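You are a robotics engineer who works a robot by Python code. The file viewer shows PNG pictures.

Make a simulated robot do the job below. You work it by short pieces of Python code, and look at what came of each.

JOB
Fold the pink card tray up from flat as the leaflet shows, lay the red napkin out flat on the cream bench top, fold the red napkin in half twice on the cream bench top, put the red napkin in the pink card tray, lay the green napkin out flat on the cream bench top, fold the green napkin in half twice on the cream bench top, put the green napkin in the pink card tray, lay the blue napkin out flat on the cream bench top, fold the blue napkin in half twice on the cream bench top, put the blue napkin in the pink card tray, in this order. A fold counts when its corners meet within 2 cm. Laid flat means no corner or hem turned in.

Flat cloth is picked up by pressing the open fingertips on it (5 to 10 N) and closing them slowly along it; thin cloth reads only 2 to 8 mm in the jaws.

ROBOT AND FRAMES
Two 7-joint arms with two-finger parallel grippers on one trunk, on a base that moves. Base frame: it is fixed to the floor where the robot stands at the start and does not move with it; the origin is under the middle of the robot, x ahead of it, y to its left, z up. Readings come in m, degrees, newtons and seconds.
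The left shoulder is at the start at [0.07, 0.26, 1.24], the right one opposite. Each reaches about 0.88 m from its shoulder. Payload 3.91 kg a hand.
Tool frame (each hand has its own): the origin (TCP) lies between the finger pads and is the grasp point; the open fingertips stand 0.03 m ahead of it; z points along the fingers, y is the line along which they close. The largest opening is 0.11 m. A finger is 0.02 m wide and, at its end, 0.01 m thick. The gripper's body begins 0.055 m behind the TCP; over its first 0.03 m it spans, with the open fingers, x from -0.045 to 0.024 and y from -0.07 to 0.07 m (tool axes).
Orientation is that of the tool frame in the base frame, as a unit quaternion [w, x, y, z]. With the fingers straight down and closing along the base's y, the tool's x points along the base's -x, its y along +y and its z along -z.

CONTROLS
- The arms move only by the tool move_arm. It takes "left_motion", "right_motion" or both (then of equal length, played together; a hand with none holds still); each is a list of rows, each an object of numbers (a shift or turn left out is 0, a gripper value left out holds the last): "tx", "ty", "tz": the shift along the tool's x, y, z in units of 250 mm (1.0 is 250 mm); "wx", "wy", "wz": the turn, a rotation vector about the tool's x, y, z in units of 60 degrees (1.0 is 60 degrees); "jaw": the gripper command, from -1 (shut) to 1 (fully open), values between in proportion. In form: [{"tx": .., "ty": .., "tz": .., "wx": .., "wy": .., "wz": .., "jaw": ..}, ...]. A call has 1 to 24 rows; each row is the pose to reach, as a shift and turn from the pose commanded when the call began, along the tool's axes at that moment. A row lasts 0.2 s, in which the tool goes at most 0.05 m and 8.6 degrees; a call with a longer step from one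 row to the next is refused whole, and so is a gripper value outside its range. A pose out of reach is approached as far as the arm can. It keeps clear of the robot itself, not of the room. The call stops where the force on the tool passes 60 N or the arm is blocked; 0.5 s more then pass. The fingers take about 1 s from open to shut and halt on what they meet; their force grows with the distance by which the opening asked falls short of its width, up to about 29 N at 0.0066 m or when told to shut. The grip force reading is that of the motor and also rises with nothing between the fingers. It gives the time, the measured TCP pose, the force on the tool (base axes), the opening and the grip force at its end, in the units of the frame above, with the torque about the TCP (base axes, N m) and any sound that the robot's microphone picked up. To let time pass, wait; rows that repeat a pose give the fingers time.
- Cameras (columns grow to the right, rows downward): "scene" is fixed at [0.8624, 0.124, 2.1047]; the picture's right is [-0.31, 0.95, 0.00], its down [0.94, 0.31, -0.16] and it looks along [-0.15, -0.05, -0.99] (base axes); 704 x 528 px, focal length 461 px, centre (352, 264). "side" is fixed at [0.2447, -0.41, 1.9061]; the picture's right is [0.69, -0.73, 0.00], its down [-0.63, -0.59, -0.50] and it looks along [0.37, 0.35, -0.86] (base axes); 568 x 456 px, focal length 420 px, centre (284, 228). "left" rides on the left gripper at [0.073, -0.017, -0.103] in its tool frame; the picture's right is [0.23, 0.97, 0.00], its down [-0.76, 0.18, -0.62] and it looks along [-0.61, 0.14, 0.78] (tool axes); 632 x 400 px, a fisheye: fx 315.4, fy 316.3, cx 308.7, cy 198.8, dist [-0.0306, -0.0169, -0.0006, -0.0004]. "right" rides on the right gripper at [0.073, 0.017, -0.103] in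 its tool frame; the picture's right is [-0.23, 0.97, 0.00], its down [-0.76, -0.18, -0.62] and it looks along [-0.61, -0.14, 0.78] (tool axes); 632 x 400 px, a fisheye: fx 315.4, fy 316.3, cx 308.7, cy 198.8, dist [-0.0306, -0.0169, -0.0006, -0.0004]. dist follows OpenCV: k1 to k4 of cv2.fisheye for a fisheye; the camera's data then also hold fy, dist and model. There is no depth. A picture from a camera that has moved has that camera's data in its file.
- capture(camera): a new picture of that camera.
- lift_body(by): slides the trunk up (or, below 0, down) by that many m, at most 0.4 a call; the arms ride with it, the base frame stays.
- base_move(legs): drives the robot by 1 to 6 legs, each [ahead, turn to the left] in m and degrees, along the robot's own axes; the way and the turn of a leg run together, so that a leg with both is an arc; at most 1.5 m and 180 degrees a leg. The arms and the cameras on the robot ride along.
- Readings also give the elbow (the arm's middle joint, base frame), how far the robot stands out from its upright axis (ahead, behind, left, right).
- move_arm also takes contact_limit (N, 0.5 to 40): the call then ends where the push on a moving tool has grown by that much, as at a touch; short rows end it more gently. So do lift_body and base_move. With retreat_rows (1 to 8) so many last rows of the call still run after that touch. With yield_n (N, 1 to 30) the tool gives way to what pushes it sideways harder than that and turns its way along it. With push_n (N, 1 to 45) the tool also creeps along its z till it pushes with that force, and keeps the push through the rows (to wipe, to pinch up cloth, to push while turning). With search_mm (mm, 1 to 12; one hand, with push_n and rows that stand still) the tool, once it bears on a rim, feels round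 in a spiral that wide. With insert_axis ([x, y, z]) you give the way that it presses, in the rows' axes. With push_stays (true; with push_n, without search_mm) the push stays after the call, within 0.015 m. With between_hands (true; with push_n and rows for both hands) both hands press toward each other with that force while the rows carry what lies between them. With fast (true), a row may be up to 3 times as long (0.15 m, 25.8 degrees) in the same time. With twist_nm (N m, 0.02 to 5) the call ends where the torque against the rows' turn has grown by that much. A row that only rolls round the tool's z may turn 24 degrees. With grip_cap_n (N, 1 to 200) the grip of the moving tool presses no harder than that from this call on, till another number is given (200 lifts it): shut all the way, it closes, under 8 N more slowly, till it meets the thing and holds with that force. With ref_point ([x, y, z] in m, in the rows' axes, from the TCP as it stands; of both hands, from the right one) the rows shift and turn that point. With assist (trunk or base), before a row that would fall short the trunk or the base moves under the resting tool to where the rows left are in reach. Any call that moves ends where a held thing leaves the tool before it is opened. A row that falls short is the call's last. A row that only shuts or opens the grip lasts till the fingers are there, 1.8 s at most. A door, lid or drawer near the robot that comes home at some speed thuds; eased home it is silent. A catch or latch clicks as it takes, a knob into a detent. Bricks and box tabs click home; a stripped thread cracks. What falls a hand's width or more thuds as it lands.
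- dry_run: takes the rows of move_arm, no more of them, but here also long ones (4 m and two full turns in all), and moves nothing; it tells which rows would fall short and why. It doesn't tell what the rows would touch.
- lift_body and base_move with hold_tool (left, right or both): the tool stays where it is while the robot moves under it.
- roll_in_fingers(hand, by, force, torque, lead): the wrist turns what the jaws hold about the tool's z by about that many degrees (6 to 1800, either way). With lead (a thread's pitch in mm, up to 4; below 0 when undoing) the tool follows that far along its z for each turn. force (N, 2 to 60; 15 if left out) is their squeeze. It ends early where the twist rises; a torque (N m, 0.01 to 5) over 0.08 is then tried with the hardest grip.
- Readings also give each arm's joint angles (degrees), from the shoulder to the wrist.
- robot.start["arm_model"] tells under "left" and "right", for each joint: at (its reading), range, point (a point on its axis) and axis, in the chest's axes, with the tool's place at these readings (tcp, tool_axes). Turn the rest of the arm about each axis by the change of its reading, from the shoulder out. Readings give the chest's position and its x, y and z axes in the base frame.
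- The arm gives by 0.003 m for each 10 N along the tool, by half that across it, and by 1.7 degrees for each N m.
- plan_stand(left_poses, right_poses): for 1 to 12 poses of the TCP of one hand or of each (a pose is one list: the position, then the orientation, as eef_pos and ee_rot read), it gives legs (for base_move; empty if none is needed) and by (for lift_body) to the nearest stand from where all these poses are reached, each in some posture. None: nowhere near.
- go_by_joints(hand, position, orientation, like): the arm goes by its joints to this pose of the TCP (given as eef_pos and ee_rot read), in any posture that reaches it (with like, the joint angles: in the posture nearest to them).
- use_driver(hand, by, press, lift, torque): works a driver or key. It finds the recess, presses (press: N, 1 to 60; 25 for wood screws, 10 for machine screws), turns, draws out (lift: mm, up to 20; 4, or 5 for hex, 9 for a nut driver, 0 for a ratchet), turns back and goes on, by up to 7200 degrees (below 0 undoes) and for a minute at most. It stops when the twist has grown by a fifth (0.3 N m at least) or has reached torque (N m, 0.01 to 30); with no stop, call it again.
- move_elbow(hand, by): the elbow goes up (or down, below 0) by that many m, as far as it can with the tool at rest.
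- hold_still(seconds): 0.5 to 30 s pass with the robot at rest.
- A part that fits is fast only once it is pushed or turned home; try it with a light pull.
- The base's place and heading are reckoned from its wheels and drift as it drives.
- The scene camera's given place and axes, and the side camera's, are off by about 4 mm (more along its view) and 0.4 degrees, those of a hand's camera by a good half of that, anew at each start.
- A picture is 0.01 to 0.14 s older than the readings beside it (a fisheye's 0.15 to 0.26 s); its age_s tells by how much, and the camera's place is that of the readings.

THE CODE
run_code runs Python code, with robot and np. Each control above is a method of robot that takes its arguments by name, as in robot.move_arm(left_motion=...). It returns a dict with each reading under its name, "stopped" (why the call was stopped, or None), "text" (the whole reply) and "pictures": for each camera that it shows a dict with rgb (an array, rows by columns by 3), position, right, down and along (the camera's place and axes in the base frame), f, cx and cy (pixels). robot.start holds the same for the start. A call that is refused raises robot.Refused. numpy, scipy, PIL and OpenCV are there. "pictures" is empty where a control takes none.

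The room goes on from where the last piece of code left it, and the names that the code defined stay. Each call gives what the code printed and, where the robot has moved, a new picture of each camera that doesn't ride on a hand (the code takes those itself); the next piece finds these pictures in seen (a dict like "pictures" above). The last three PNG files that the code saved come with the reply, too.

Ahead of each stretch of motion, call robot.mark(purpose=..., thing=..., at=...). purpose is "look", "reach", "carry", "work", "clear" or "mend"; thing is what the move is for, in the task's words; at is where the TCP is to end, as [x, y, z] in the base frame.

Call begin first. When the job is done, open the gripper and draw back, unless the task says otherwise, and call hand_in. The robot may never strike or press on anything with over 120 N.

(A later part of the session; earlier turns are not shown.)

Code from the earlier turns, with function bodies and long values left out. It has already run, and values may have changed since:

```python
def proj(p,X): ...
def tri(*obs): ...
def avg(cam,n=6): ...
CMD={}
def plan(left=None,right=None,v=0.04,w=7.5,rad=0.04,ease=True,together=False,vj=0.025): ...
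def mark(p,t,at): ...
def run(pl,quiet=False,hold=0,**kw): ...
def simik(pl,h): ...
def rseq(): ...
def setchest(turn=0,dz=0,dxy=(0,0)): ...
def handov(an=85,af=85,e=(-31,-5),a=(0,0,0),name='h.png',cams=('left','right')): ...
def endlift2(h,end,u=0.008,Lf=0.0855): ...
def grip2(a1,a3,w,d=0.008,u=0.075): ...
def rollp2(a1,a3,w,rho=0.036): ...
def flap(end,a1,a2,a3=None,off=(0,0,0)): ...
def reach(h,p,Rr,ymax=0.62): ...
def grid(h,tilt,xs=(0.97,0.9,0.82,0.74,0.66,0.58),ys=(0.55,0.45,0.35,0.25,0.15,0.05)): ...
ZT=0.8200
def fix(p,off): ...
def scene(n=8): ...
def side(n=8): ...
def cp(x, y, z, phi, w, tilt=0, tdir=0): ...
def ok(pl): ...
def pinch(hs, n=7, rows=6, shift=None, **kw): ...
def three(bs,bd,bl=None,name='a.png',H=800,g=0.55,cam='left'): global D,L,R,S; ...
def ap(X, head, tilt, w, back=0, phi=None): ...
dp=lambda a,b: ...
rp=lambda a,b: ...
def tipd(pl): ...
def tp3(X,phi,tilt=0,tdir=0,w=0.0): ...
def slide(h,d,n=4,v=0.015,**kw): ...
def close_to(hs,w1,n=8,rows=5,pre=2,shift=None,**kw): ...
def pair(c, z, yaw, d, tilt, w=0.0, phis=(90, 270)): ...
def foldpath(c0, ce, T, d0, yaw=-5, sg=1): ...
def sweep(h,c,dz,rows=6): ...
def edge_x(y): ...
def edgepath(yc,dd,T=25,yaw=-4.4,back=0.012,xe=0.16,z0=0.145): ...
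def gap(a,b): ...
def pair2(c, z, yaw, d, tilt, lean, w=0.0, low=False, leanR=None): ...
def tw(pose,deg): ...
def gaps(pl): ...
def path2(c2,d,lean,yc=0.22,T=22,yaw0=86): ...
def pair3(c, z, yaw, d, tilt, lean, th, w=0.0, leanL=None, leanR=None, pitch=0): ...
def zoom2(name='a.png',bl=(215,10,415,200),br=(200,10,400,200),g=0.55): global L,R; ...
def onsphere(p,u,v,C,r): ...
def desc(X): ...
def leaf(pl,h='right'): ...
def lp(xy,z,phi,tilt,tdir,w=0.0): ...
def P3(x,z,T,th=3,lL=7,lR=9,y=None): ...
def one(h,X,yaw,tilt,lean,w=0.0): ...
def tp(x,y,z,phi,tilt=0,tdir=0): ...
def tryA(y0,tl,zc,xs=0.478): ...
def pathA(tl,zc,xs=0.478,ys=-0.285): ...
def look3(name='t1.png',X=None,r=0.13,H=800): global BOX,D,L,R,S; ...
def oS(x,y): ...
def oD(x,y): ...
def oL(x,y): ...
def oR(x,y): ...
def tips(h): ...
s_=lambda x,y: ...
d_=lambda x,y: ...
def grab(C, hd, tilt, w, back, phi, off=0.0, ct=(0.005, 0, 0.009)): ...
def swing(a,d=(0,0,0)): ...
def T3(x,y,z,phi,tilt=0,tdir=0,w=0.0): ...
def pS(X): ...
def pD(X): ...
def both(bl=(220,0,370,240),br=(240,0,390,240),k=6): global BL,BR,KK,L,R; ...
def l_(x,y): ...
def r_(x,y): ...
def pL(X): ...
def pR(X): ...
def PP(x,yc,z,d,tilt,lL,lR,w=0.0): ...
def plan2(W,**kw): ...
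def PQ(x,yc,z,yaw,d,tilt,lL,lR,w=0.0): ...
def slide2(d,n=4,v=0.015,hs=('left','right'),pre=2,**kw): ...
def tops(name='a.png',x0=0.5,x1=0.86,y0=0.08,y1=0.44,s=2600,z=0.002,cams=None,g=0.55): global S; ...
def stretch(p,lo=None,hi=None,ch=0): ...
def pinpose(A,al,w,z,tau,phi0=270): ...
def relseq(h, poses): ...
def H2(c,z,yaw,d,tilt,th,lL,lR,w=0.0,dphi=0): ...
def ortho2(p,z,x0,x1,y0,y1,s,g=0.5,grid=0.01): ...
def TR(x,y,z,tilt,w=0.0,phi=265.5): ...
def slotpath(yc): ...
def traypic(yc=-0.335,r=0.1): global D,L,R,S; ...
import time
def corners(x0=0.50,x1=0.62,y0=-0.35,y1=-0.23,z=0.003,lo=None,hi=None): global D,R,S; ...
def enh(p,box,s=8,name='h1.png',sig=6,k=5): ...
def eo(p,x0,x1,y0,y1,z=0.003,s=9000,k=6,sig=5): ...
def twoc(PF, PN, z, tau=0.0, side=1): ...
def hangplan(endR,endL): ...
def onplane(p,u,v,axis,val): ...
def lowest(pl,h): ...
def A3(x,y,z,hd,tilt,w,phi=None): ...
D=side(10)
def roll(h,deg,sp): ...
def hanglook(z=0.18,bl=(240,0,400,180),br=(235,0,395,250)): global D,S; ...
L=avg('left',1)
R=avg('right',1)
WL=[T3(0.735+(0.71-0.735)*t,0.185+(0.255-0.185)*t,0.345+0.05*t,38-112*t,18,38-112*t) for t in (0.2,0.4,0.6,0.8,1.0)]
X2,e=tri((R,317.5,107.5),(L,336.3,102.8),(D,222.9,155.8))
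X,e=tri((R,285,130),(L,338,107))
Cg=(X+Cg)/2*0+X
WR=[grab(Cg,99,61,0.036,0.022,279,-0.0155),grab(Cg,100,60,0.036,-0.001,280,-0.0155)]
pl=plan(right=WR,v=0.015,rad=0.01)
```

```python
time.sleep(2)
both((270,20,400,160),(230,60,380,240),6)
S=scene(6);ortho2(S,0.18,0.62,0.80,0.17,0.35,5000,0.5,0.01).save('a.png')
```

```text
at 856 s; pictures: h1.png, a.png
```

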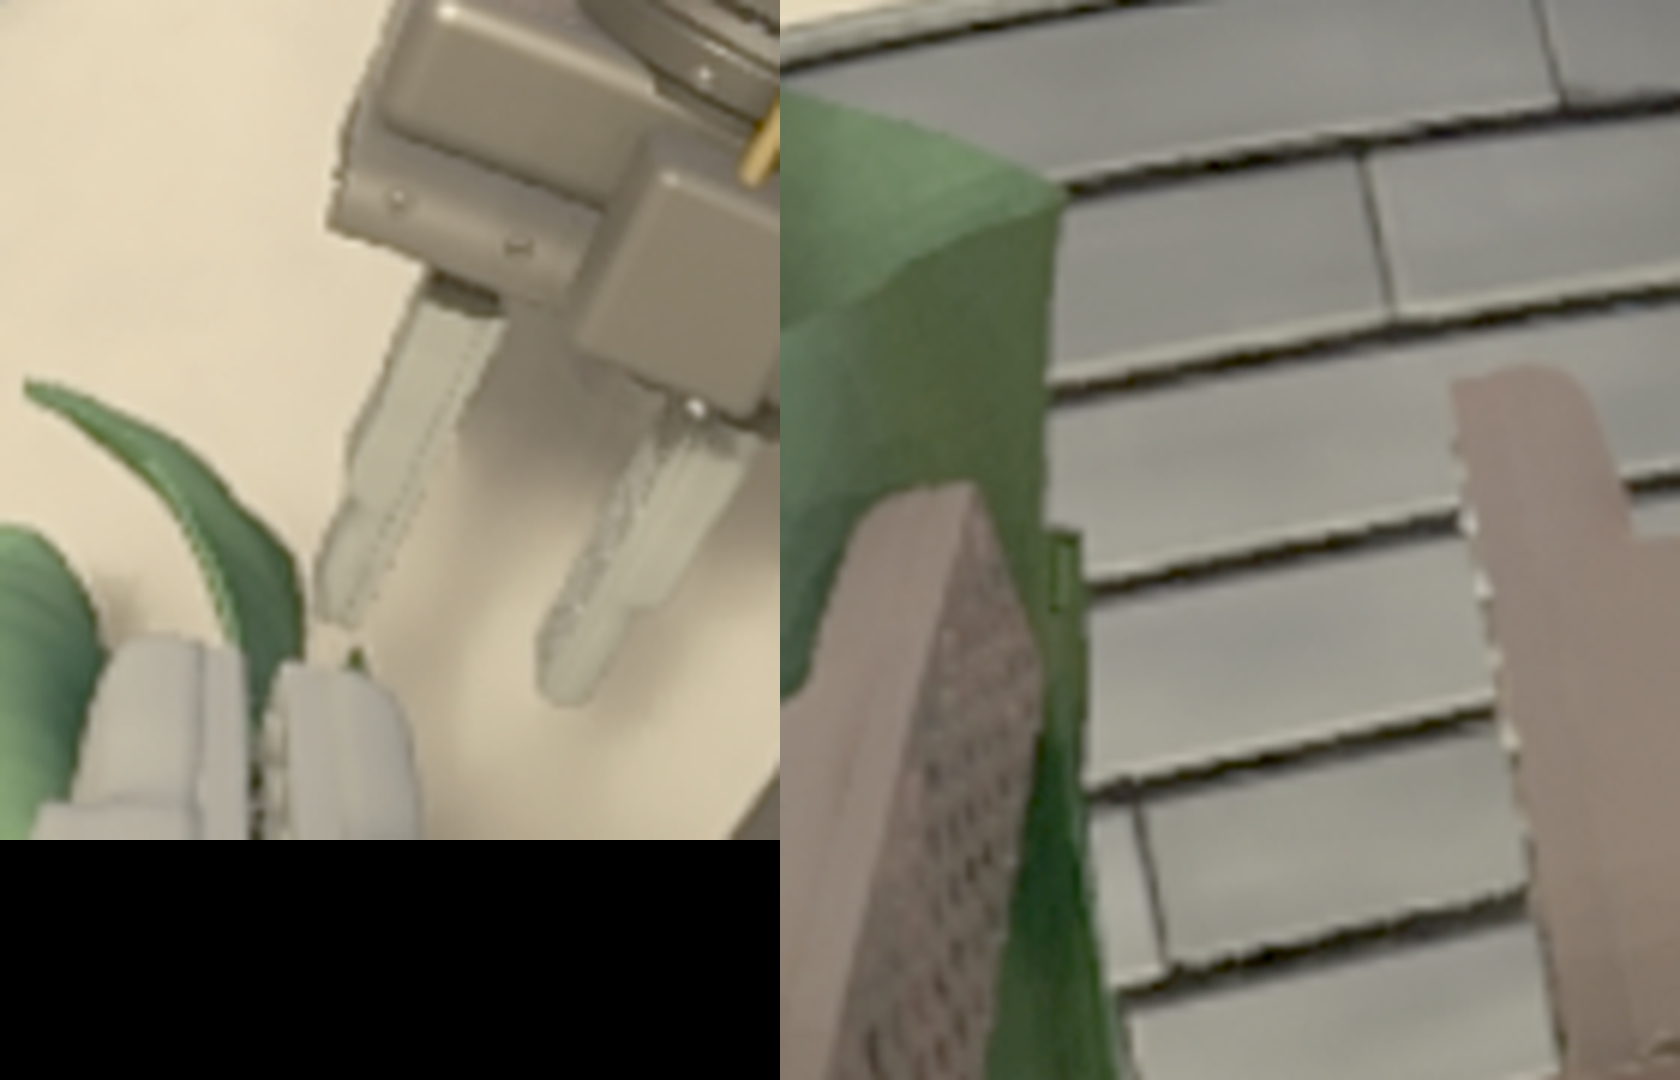

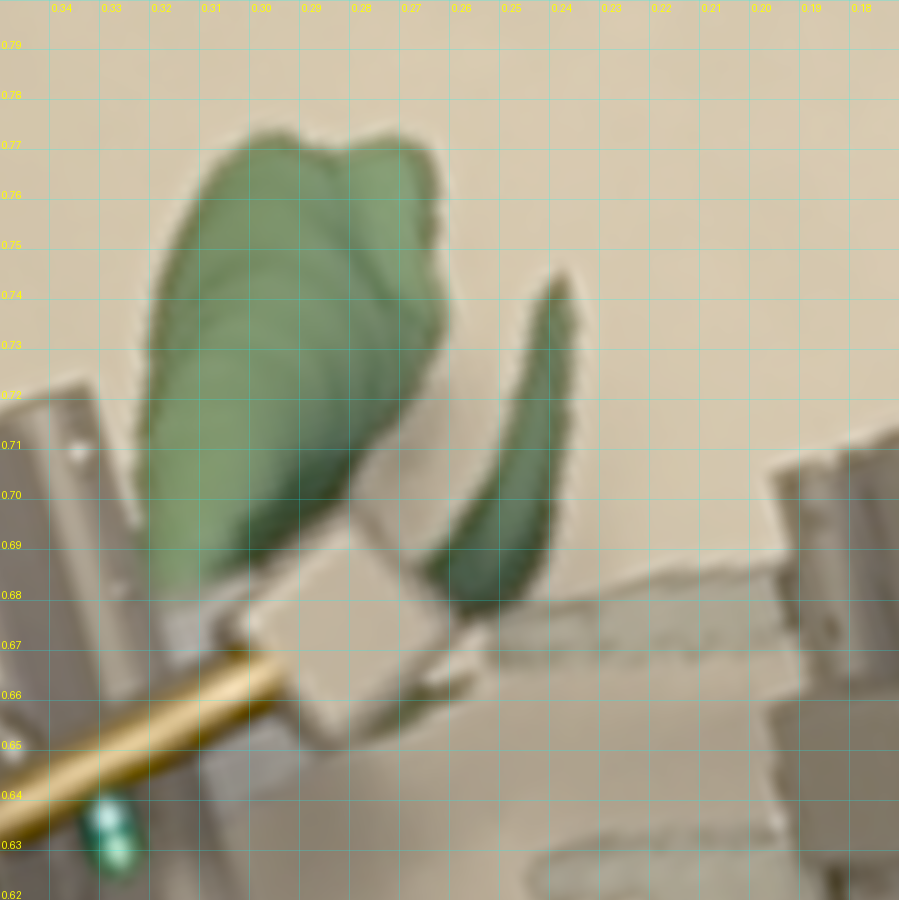

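```python
mark('mend','green napkin',[0.665,0.15,ZT+0.22])
WL=[T3(0.71,0.258,0.395,-86,11,-86),T3(0.71,0.26,0.395,-98,4,-98)]
WR=[grab(Cg,98,62,0.04,0.03,278,-0.012),grab(Cg,96,62,0.04,0.065,276,-0.008)]
pl=plan(left=WL,right=WR,together=True,v=0.02,w=4.5,rad=0.01)
print(len(pl['left']))
if ok(pl): run(pl)
time.sleep(2);hanglook(z=0.18,br=(235,0,395,250))
```

```text
8
t 857.8 stopped None {}
left [0.71   0.2609 1.2448] z [-0.009 -0.069 -0.998] phi -97.8 F [-0.4, 0.0, 0.1] w 0.0019 g 29.3 
    q [132.3, 6.4, -122.4, 111.1, -45.7, 30.8, -95.6] el [0.5709, 0.461, 1.6119]
right [0.6668 0.1584 1.0424] z [-0.099  0.878 -0.468] phi -84.0 F [0.0, -0.2, -0.3] w 0.0407 g 0.0 
    q [73.7, 39.9, -119.2, 123.8, 2.1, -11.4, 60.0] el [0.7471, -0.279, 1.2693]
(900, 899) side box 189 63
at 860 s; pictures: scene, side, h1.png, a.png
```

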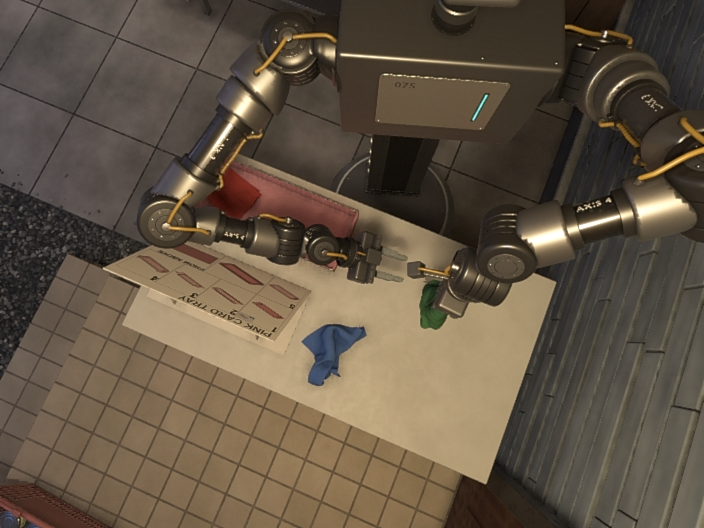

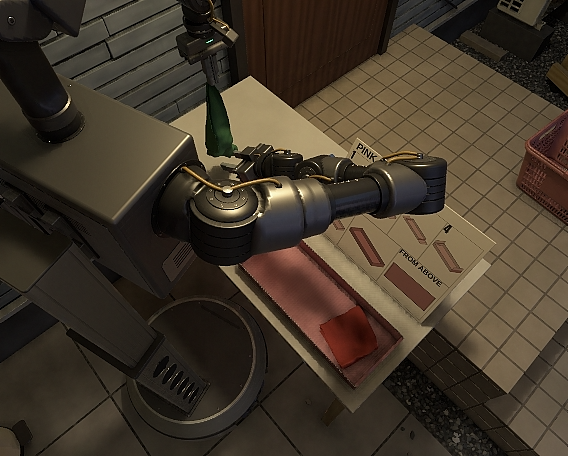

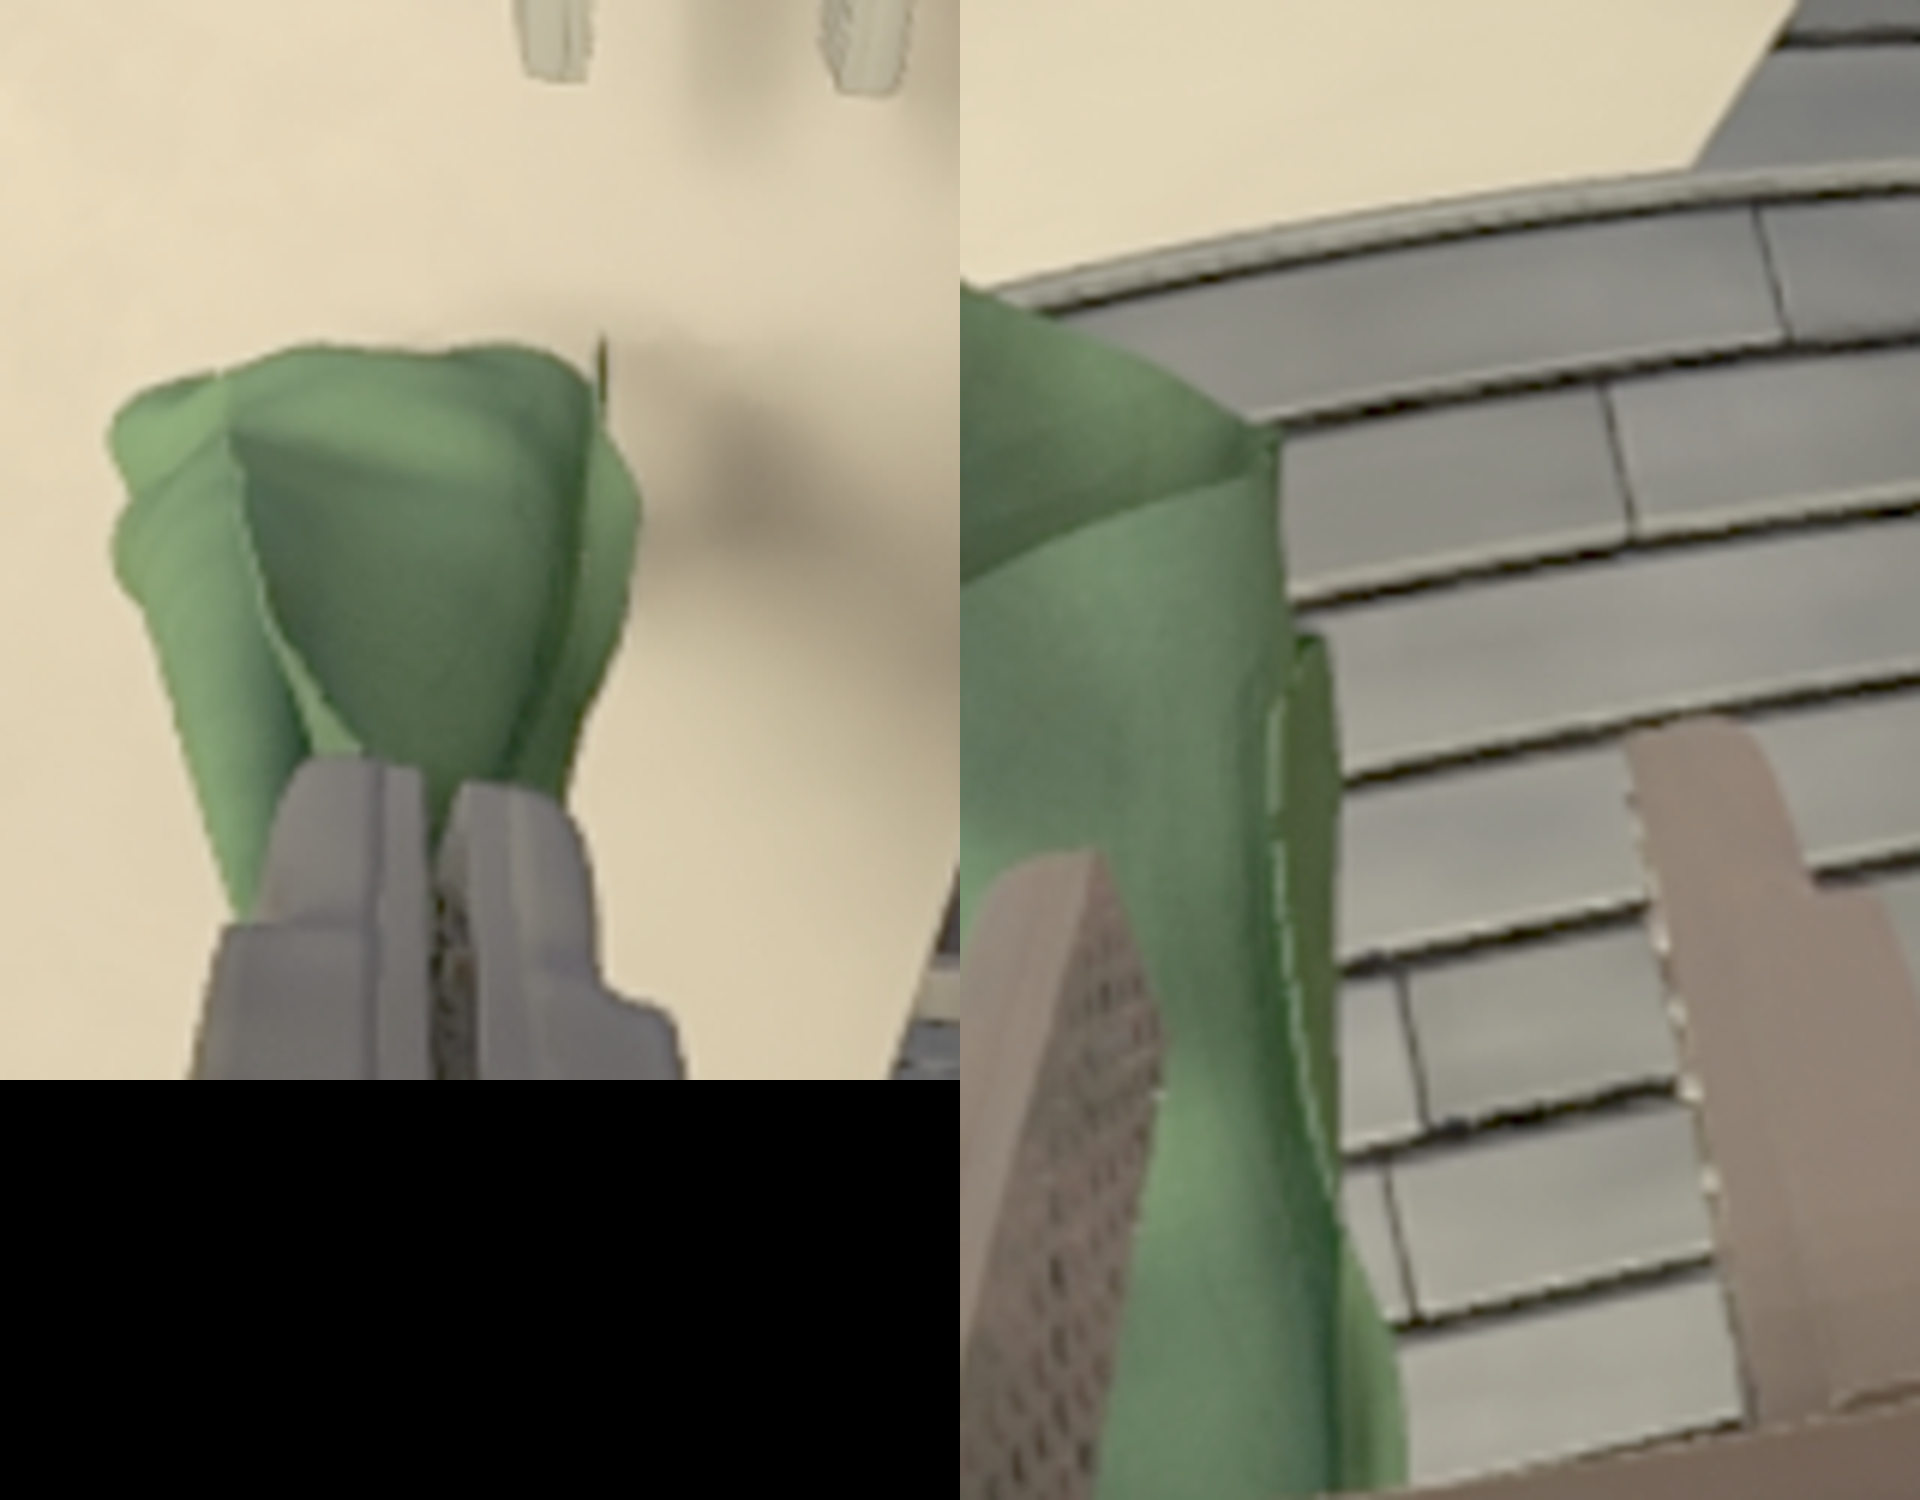

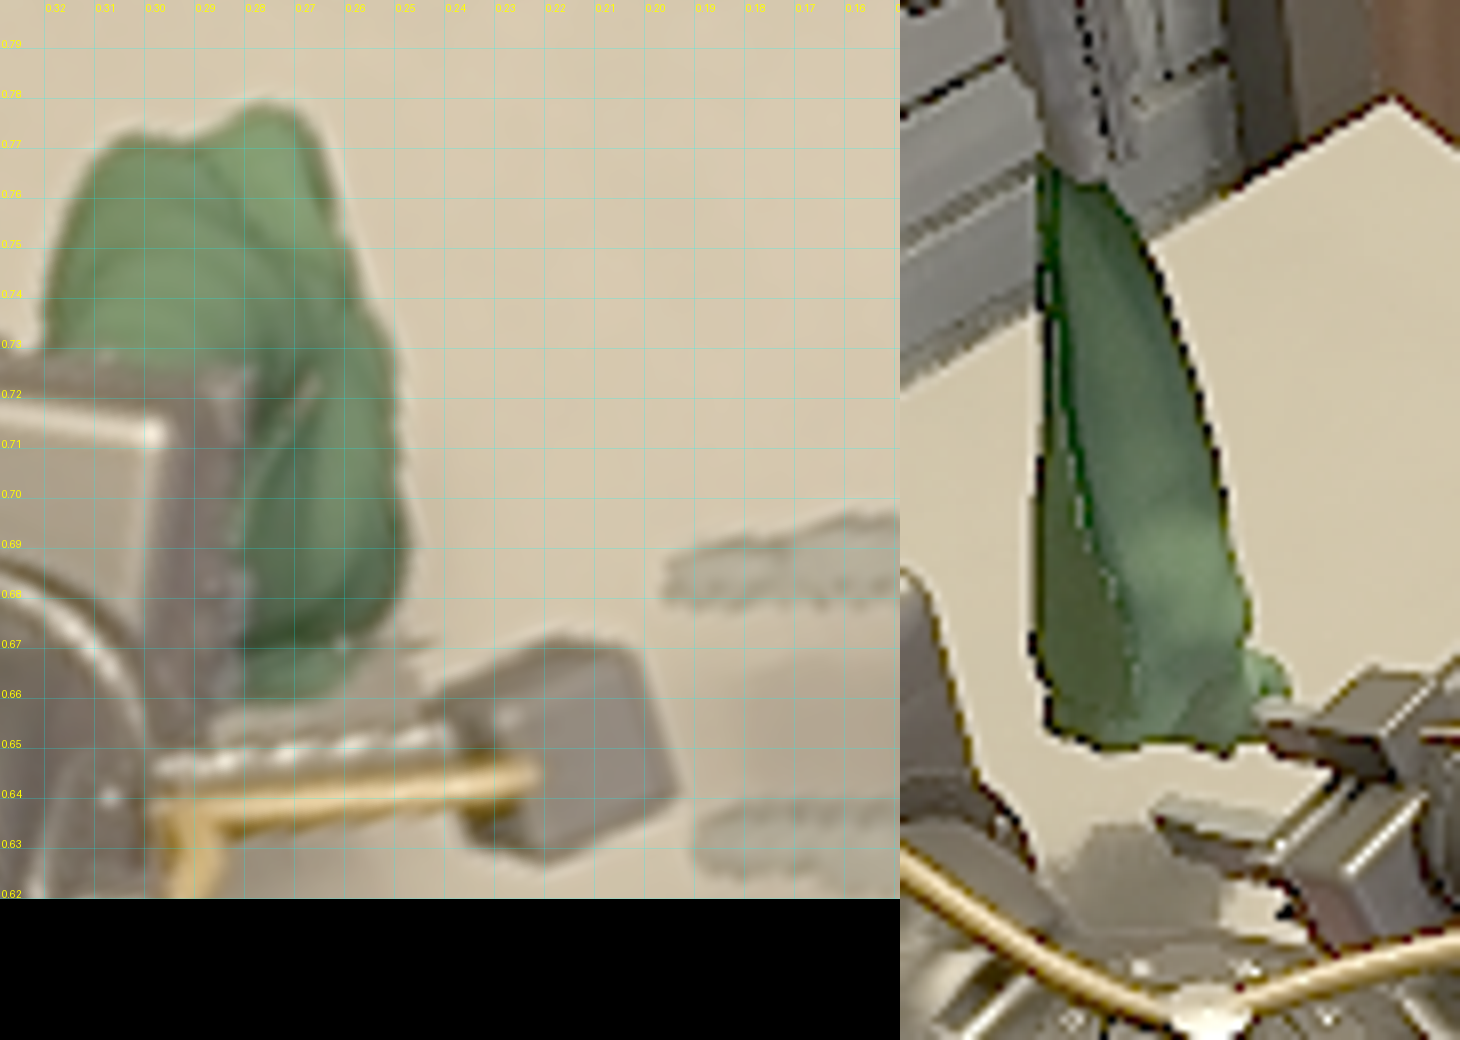

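```python
WL=[T3(0.745,0.268,0.36,-88,11,-88),T3(0.755,0.272,0.315,-78,16,-78),T3(0.71,0.272,0.29,-76,17,-76),T3(0.655,0.272,0.265,-76,17,-76)]
WR=[A3(0.665,0.165,0.18,94,60,0.04),A3(0.655,0.15,0.15,92,58,0.04),A3(0.645,0.15,0.13,90,56,0.04),A3(0.635,0.15,0.12,90,55,0.04)]
pl=plan(left=WL,right=WR,together=True,v=0.02,w=5,rad=0.02)
print(simik(pl,'left'),gaps(pl),leaf(pl),len(pl['left']),lowest(pl,'right'))
mark('carry','green napkin',[float(x) for x in pl['left'][-1][0]])
if ok(pl): run(pl)
time.sleep(1);hanglook(z=0.07,br=(235,0,395,250))
```

```text
(array([0.47, 0.48, 0.49, 0.5 , 0.52, 0.53, 0.53, 0.54, 0.54, 0.54, 0.54, 0.54]), array([ 114.,   18., -126.,  128.,  -38.,   -2.,  -76.])) 0.155 0.204 12 0.215
t 863.1 stopped None {}
left [0.6535 0.2797 1.1137] z [ 0.069 -0.284 -0.956] phi -75.7 F [-0.5, 0.8, -0.2] w 0.0019 g 29.1 
    q [114.6, 17.3, -127.3, 128.6, -36.4, -2.7, -75.2] el [0.6038, 0.5442, 1.5061]
right [0.6332 0.1248 0.9568] z [-0.003  0.82  -0.572] phi -90.1 F [-0.1, -0.4, -0.5] w 0.0407 g 0.1 
    q [61.6, 41.1, -122.4, 122.4, 7.7, -20.9, 50.3] el [0.7159, -0.2915, 1.2147]
(900, 899) side box 177 111
at 866 s; pictures: scene, side, h1.png, a.png
```

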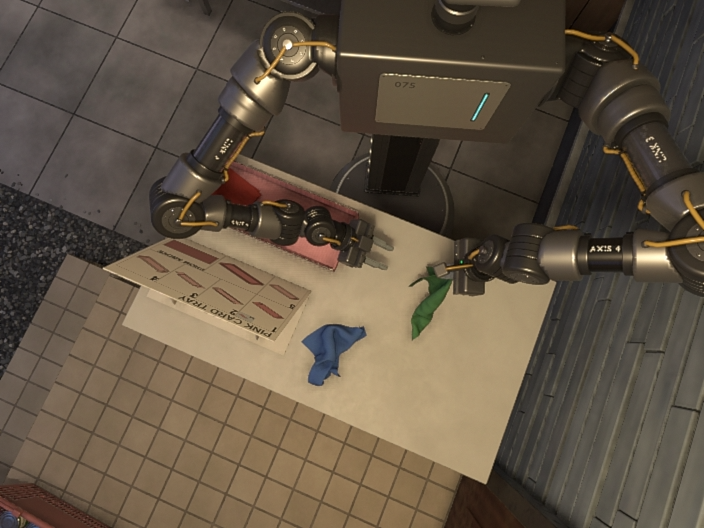

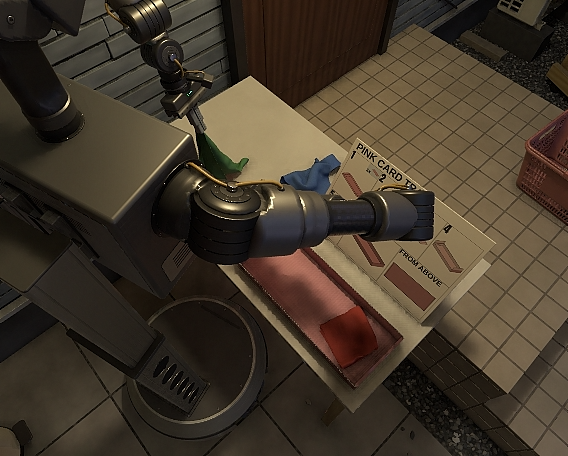

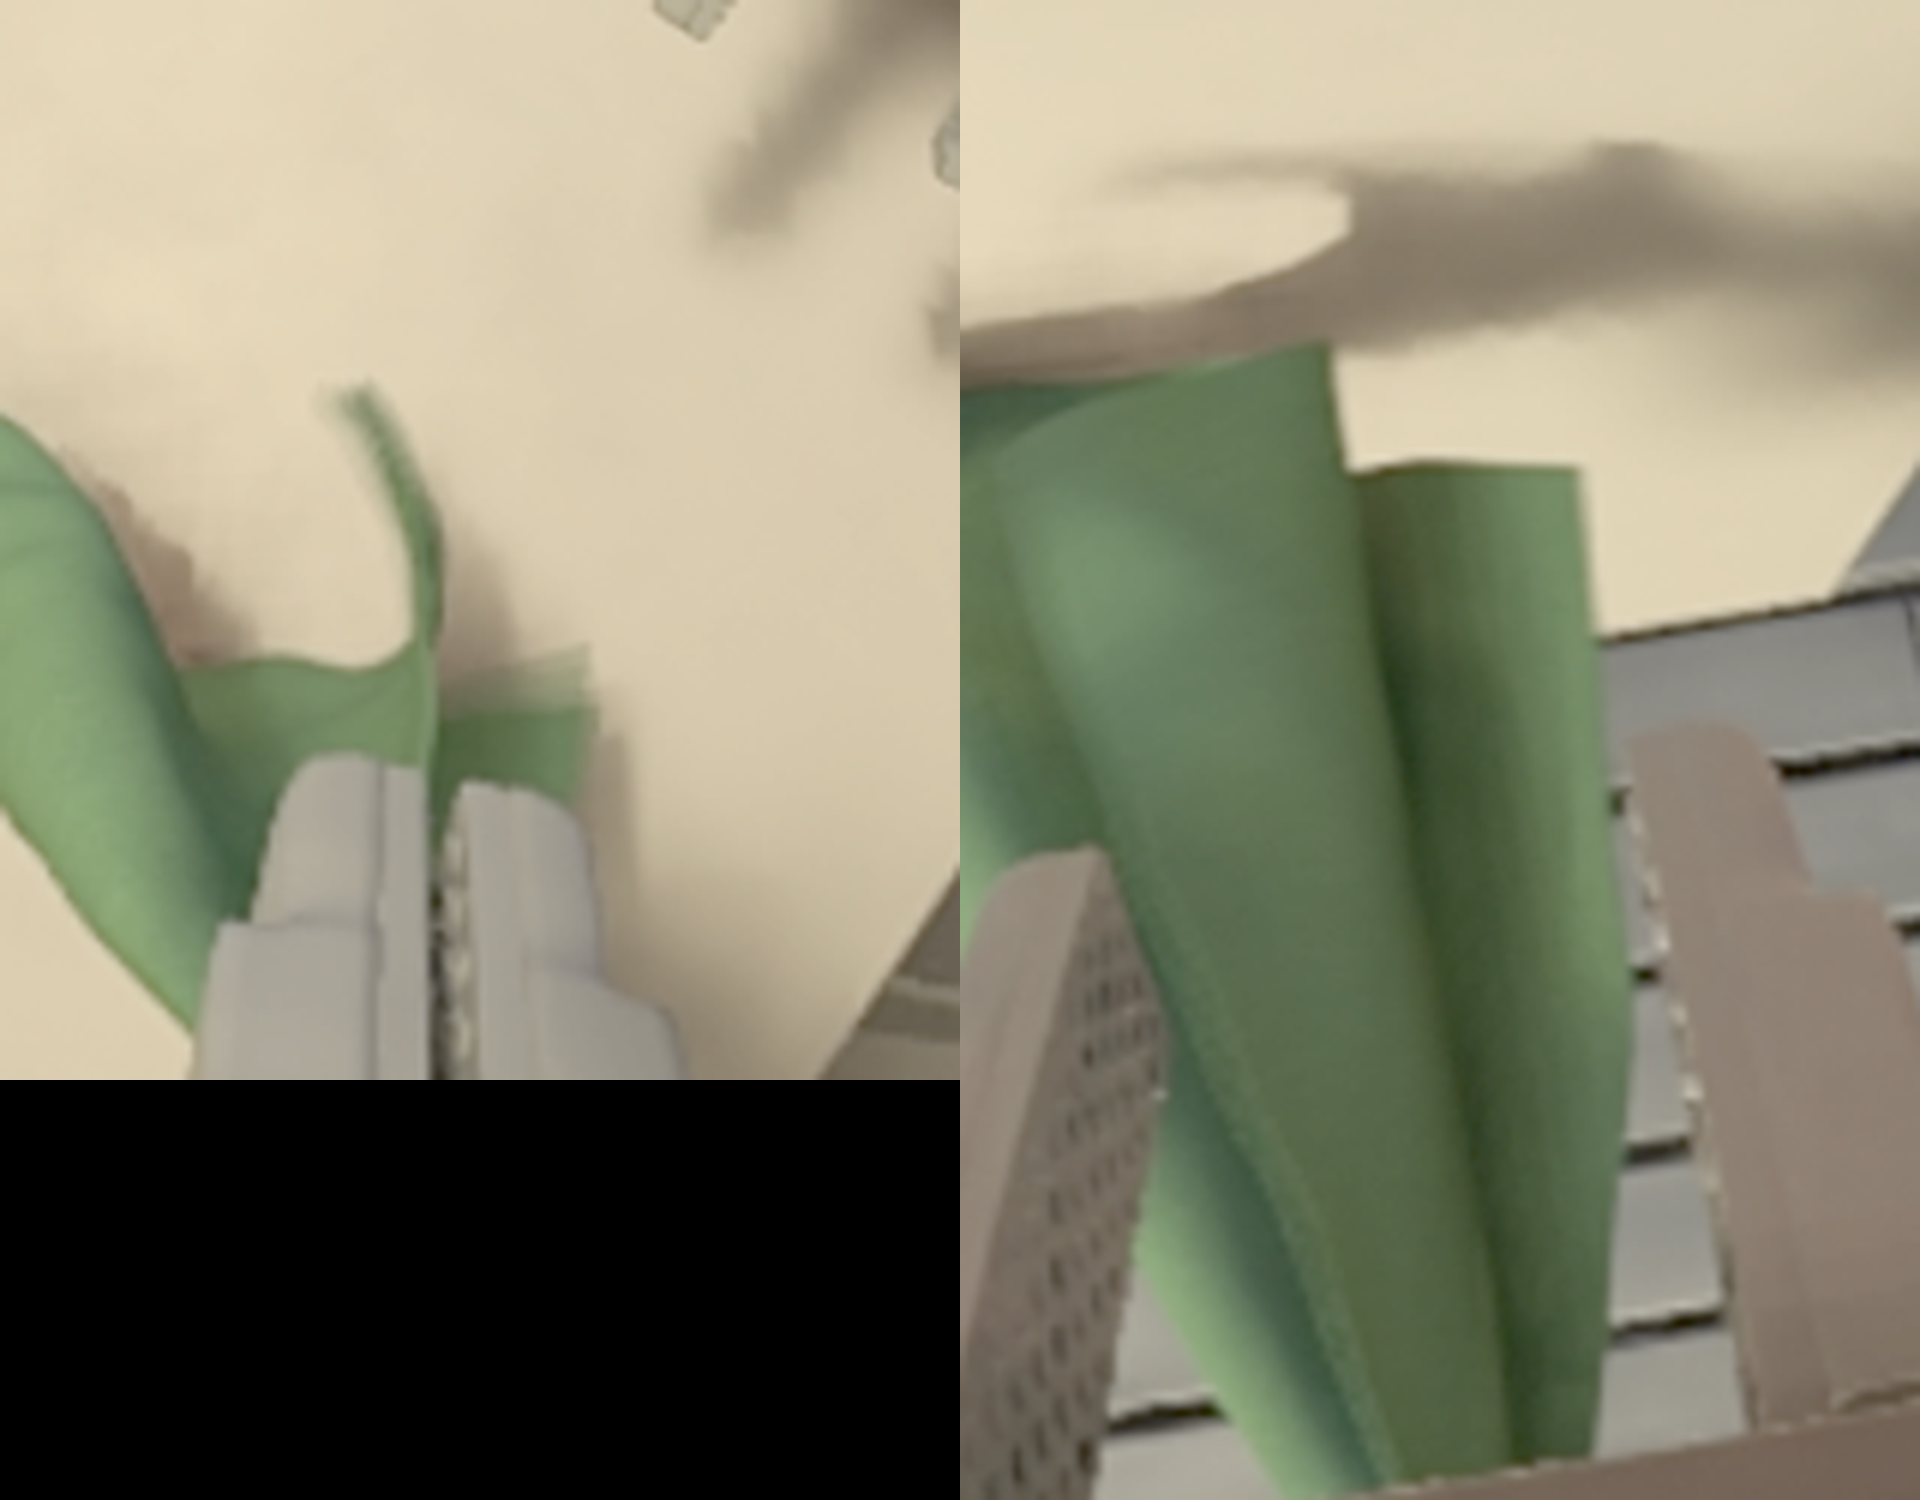

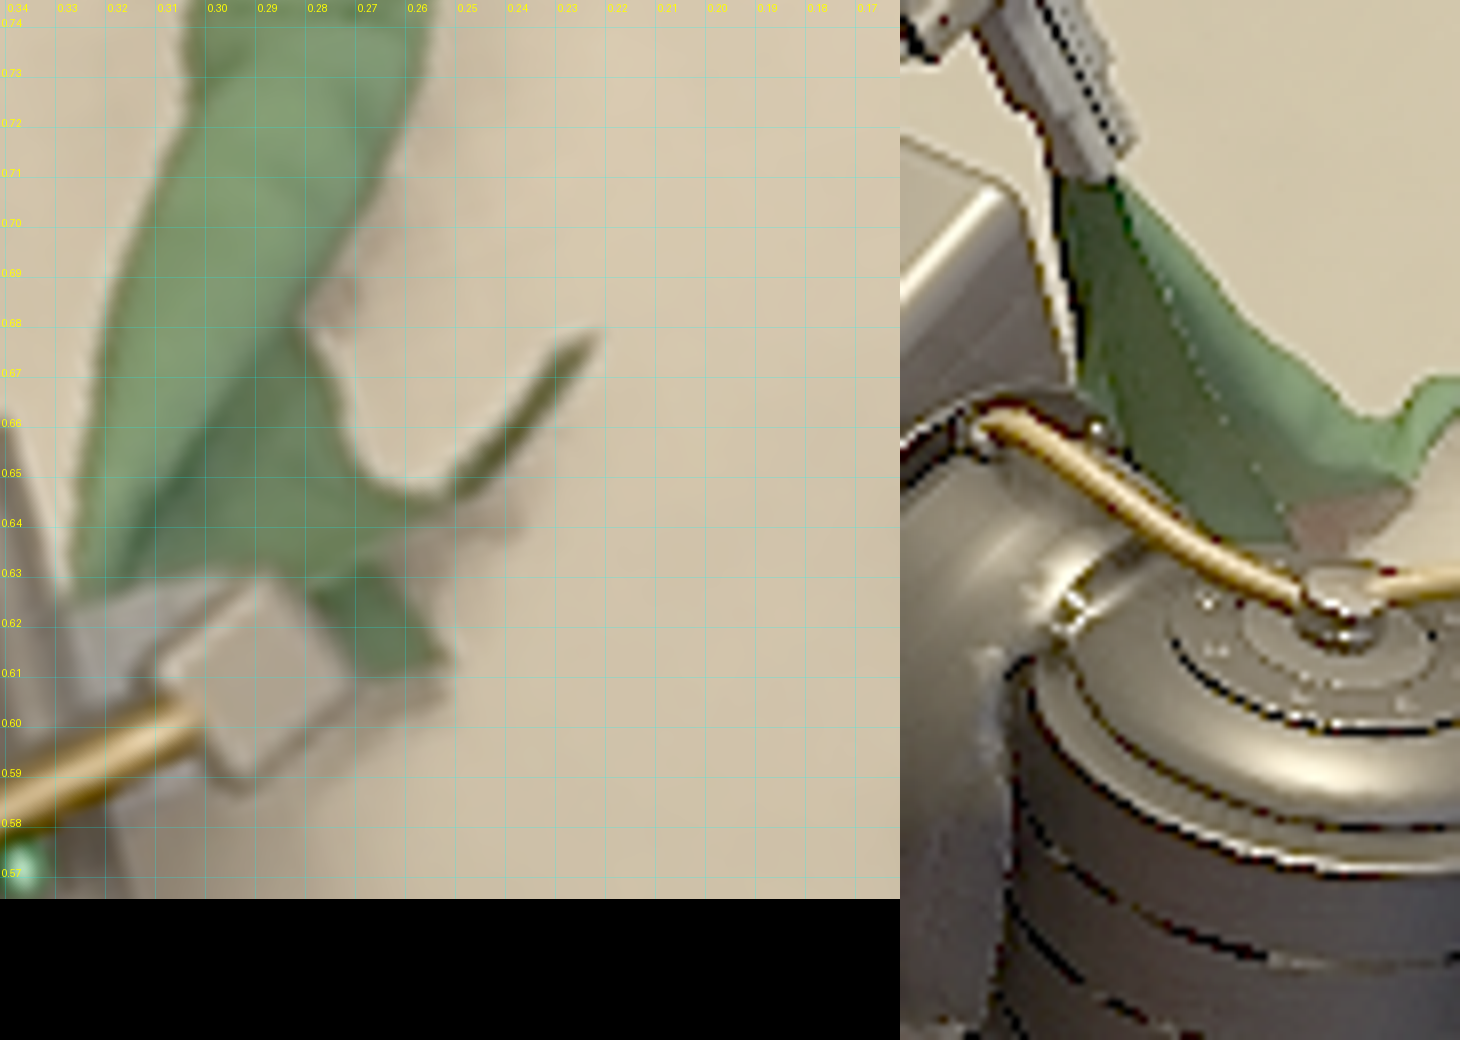

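```python
time.sleep(2)
both((270,40,400,180),(250,20,400,250),6)
S=scene(8);ortho2(S,0.045,0.56,0.84,0.18,0.36,4000,0.5,0.01).save('a.png')
X,e=tri((R,338,77.8),(L,339.7,117.8));print(X-[0,0,ZT],e)
```

```text
[0.6063 0.2585 0.0531] [0.0016, 0.0016]
at 866 s; pictures: h1.png, a.png
```

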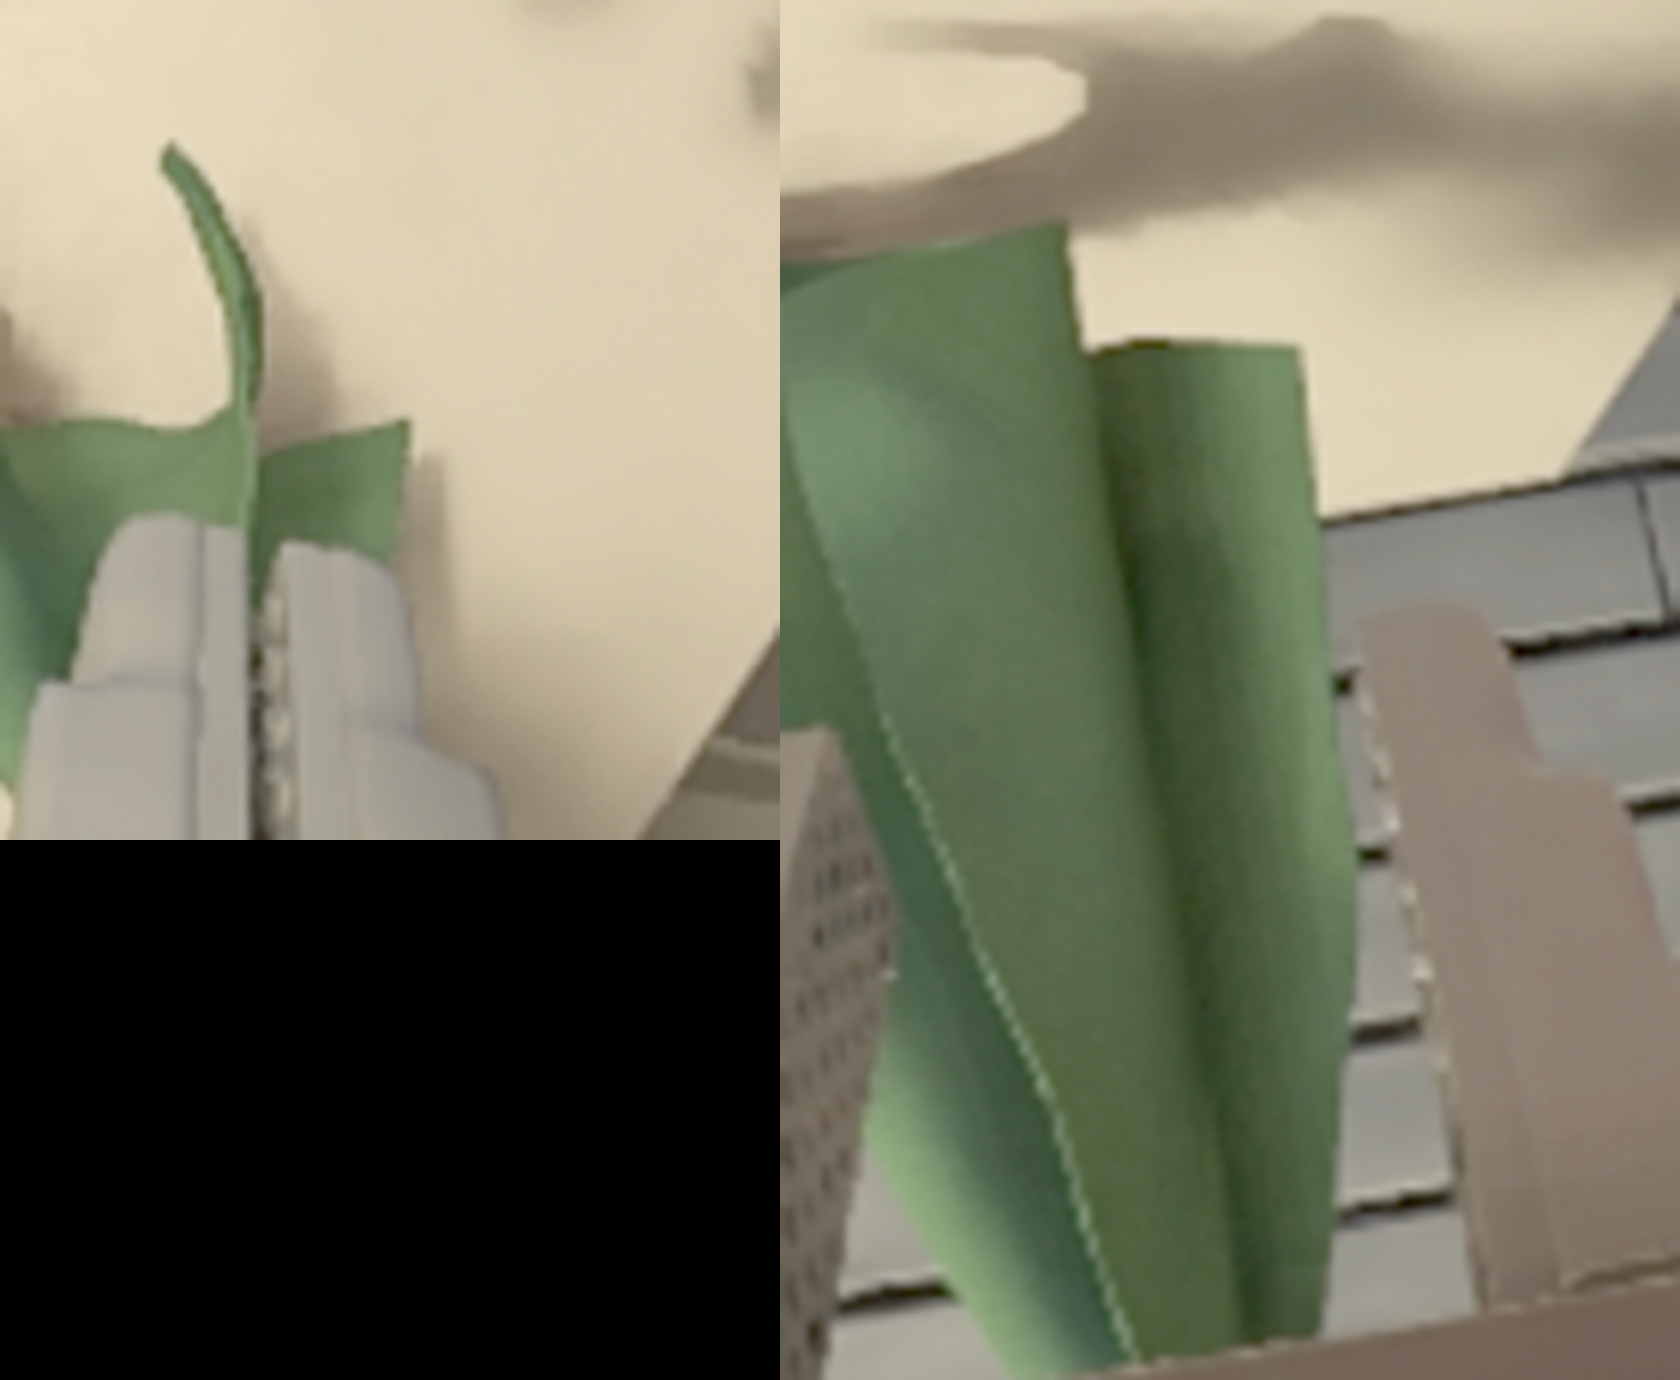

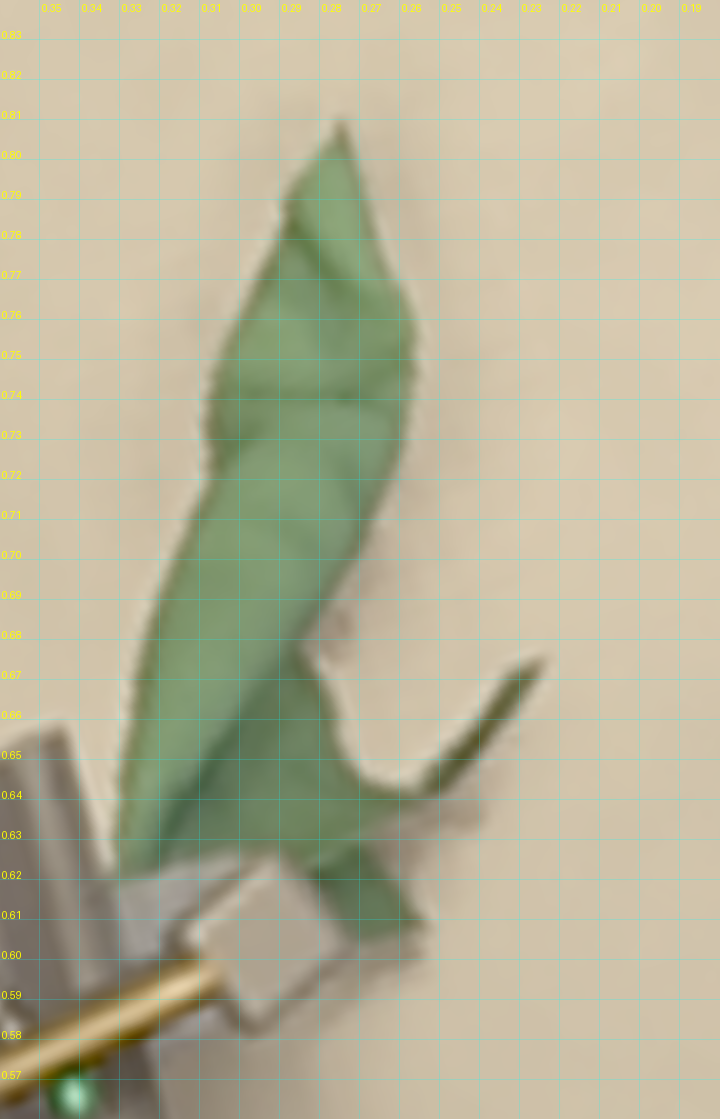

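```python
X,e=tri((R,336.3,78),(L,338.5,109.7));print(X-[0,0,ZT],e)
Ce=X+[0.004,0,0.025]
WL=[T3(0.657,0.272,0.29,-76,17,-76)]
WR=[grab(Ce,58,66,0.03,0.055,238,-0.005)]
pl=plan(left=WL,right=WR,v=0.025,w=7)
print(gaps(pl),leaf(pl),len(pl['left']),lowest(pl,'right'),simik(pl,'right')[1])
mark('reach','green napkin',[float(x) for x in WR[-1][0]])
if ok(pl): run(pl)
time.sleep(2.5)
both((270,40,400,180),(240,20,390,250),6)
print(proj(R,Ce),proj(L,Ce))
```

```text
[0.6101 0.2507 0.055 ] [0.0006, 0.0006]
0.157 0.206 7 0.166 [  23.   22. -110.  115.   58.  -36.   11.]
t 868.1 stopped None {}
left [0.6546 0.2801 1.138 ] z [ 0.069 -0.284 -0.956] phi -75.7 F [0.2, 0.0, -0.9] w 0.0019 g 28.6 
    q [117.9, 18.2, -125.6, 129.1, -37.3, 0.9, -73.9] el [0.5925, 0.5442, 1.5263]
right [0.5788 0.2035 0.9304] z [ 0.482  0.774 -0.412] phi -121.8 F [0.1, -0.5, 0.1] w 0.0299 g 0.0 
    q [23.5, 22.4, -110.2, 115.7, 58.4, -35.8, 11.2] el [0.5703, -0.212, 1.0375]
[294.9276 114.6353] [337.7597 109.8096]
at 869 s; pictures: scene, side, h1.png
```

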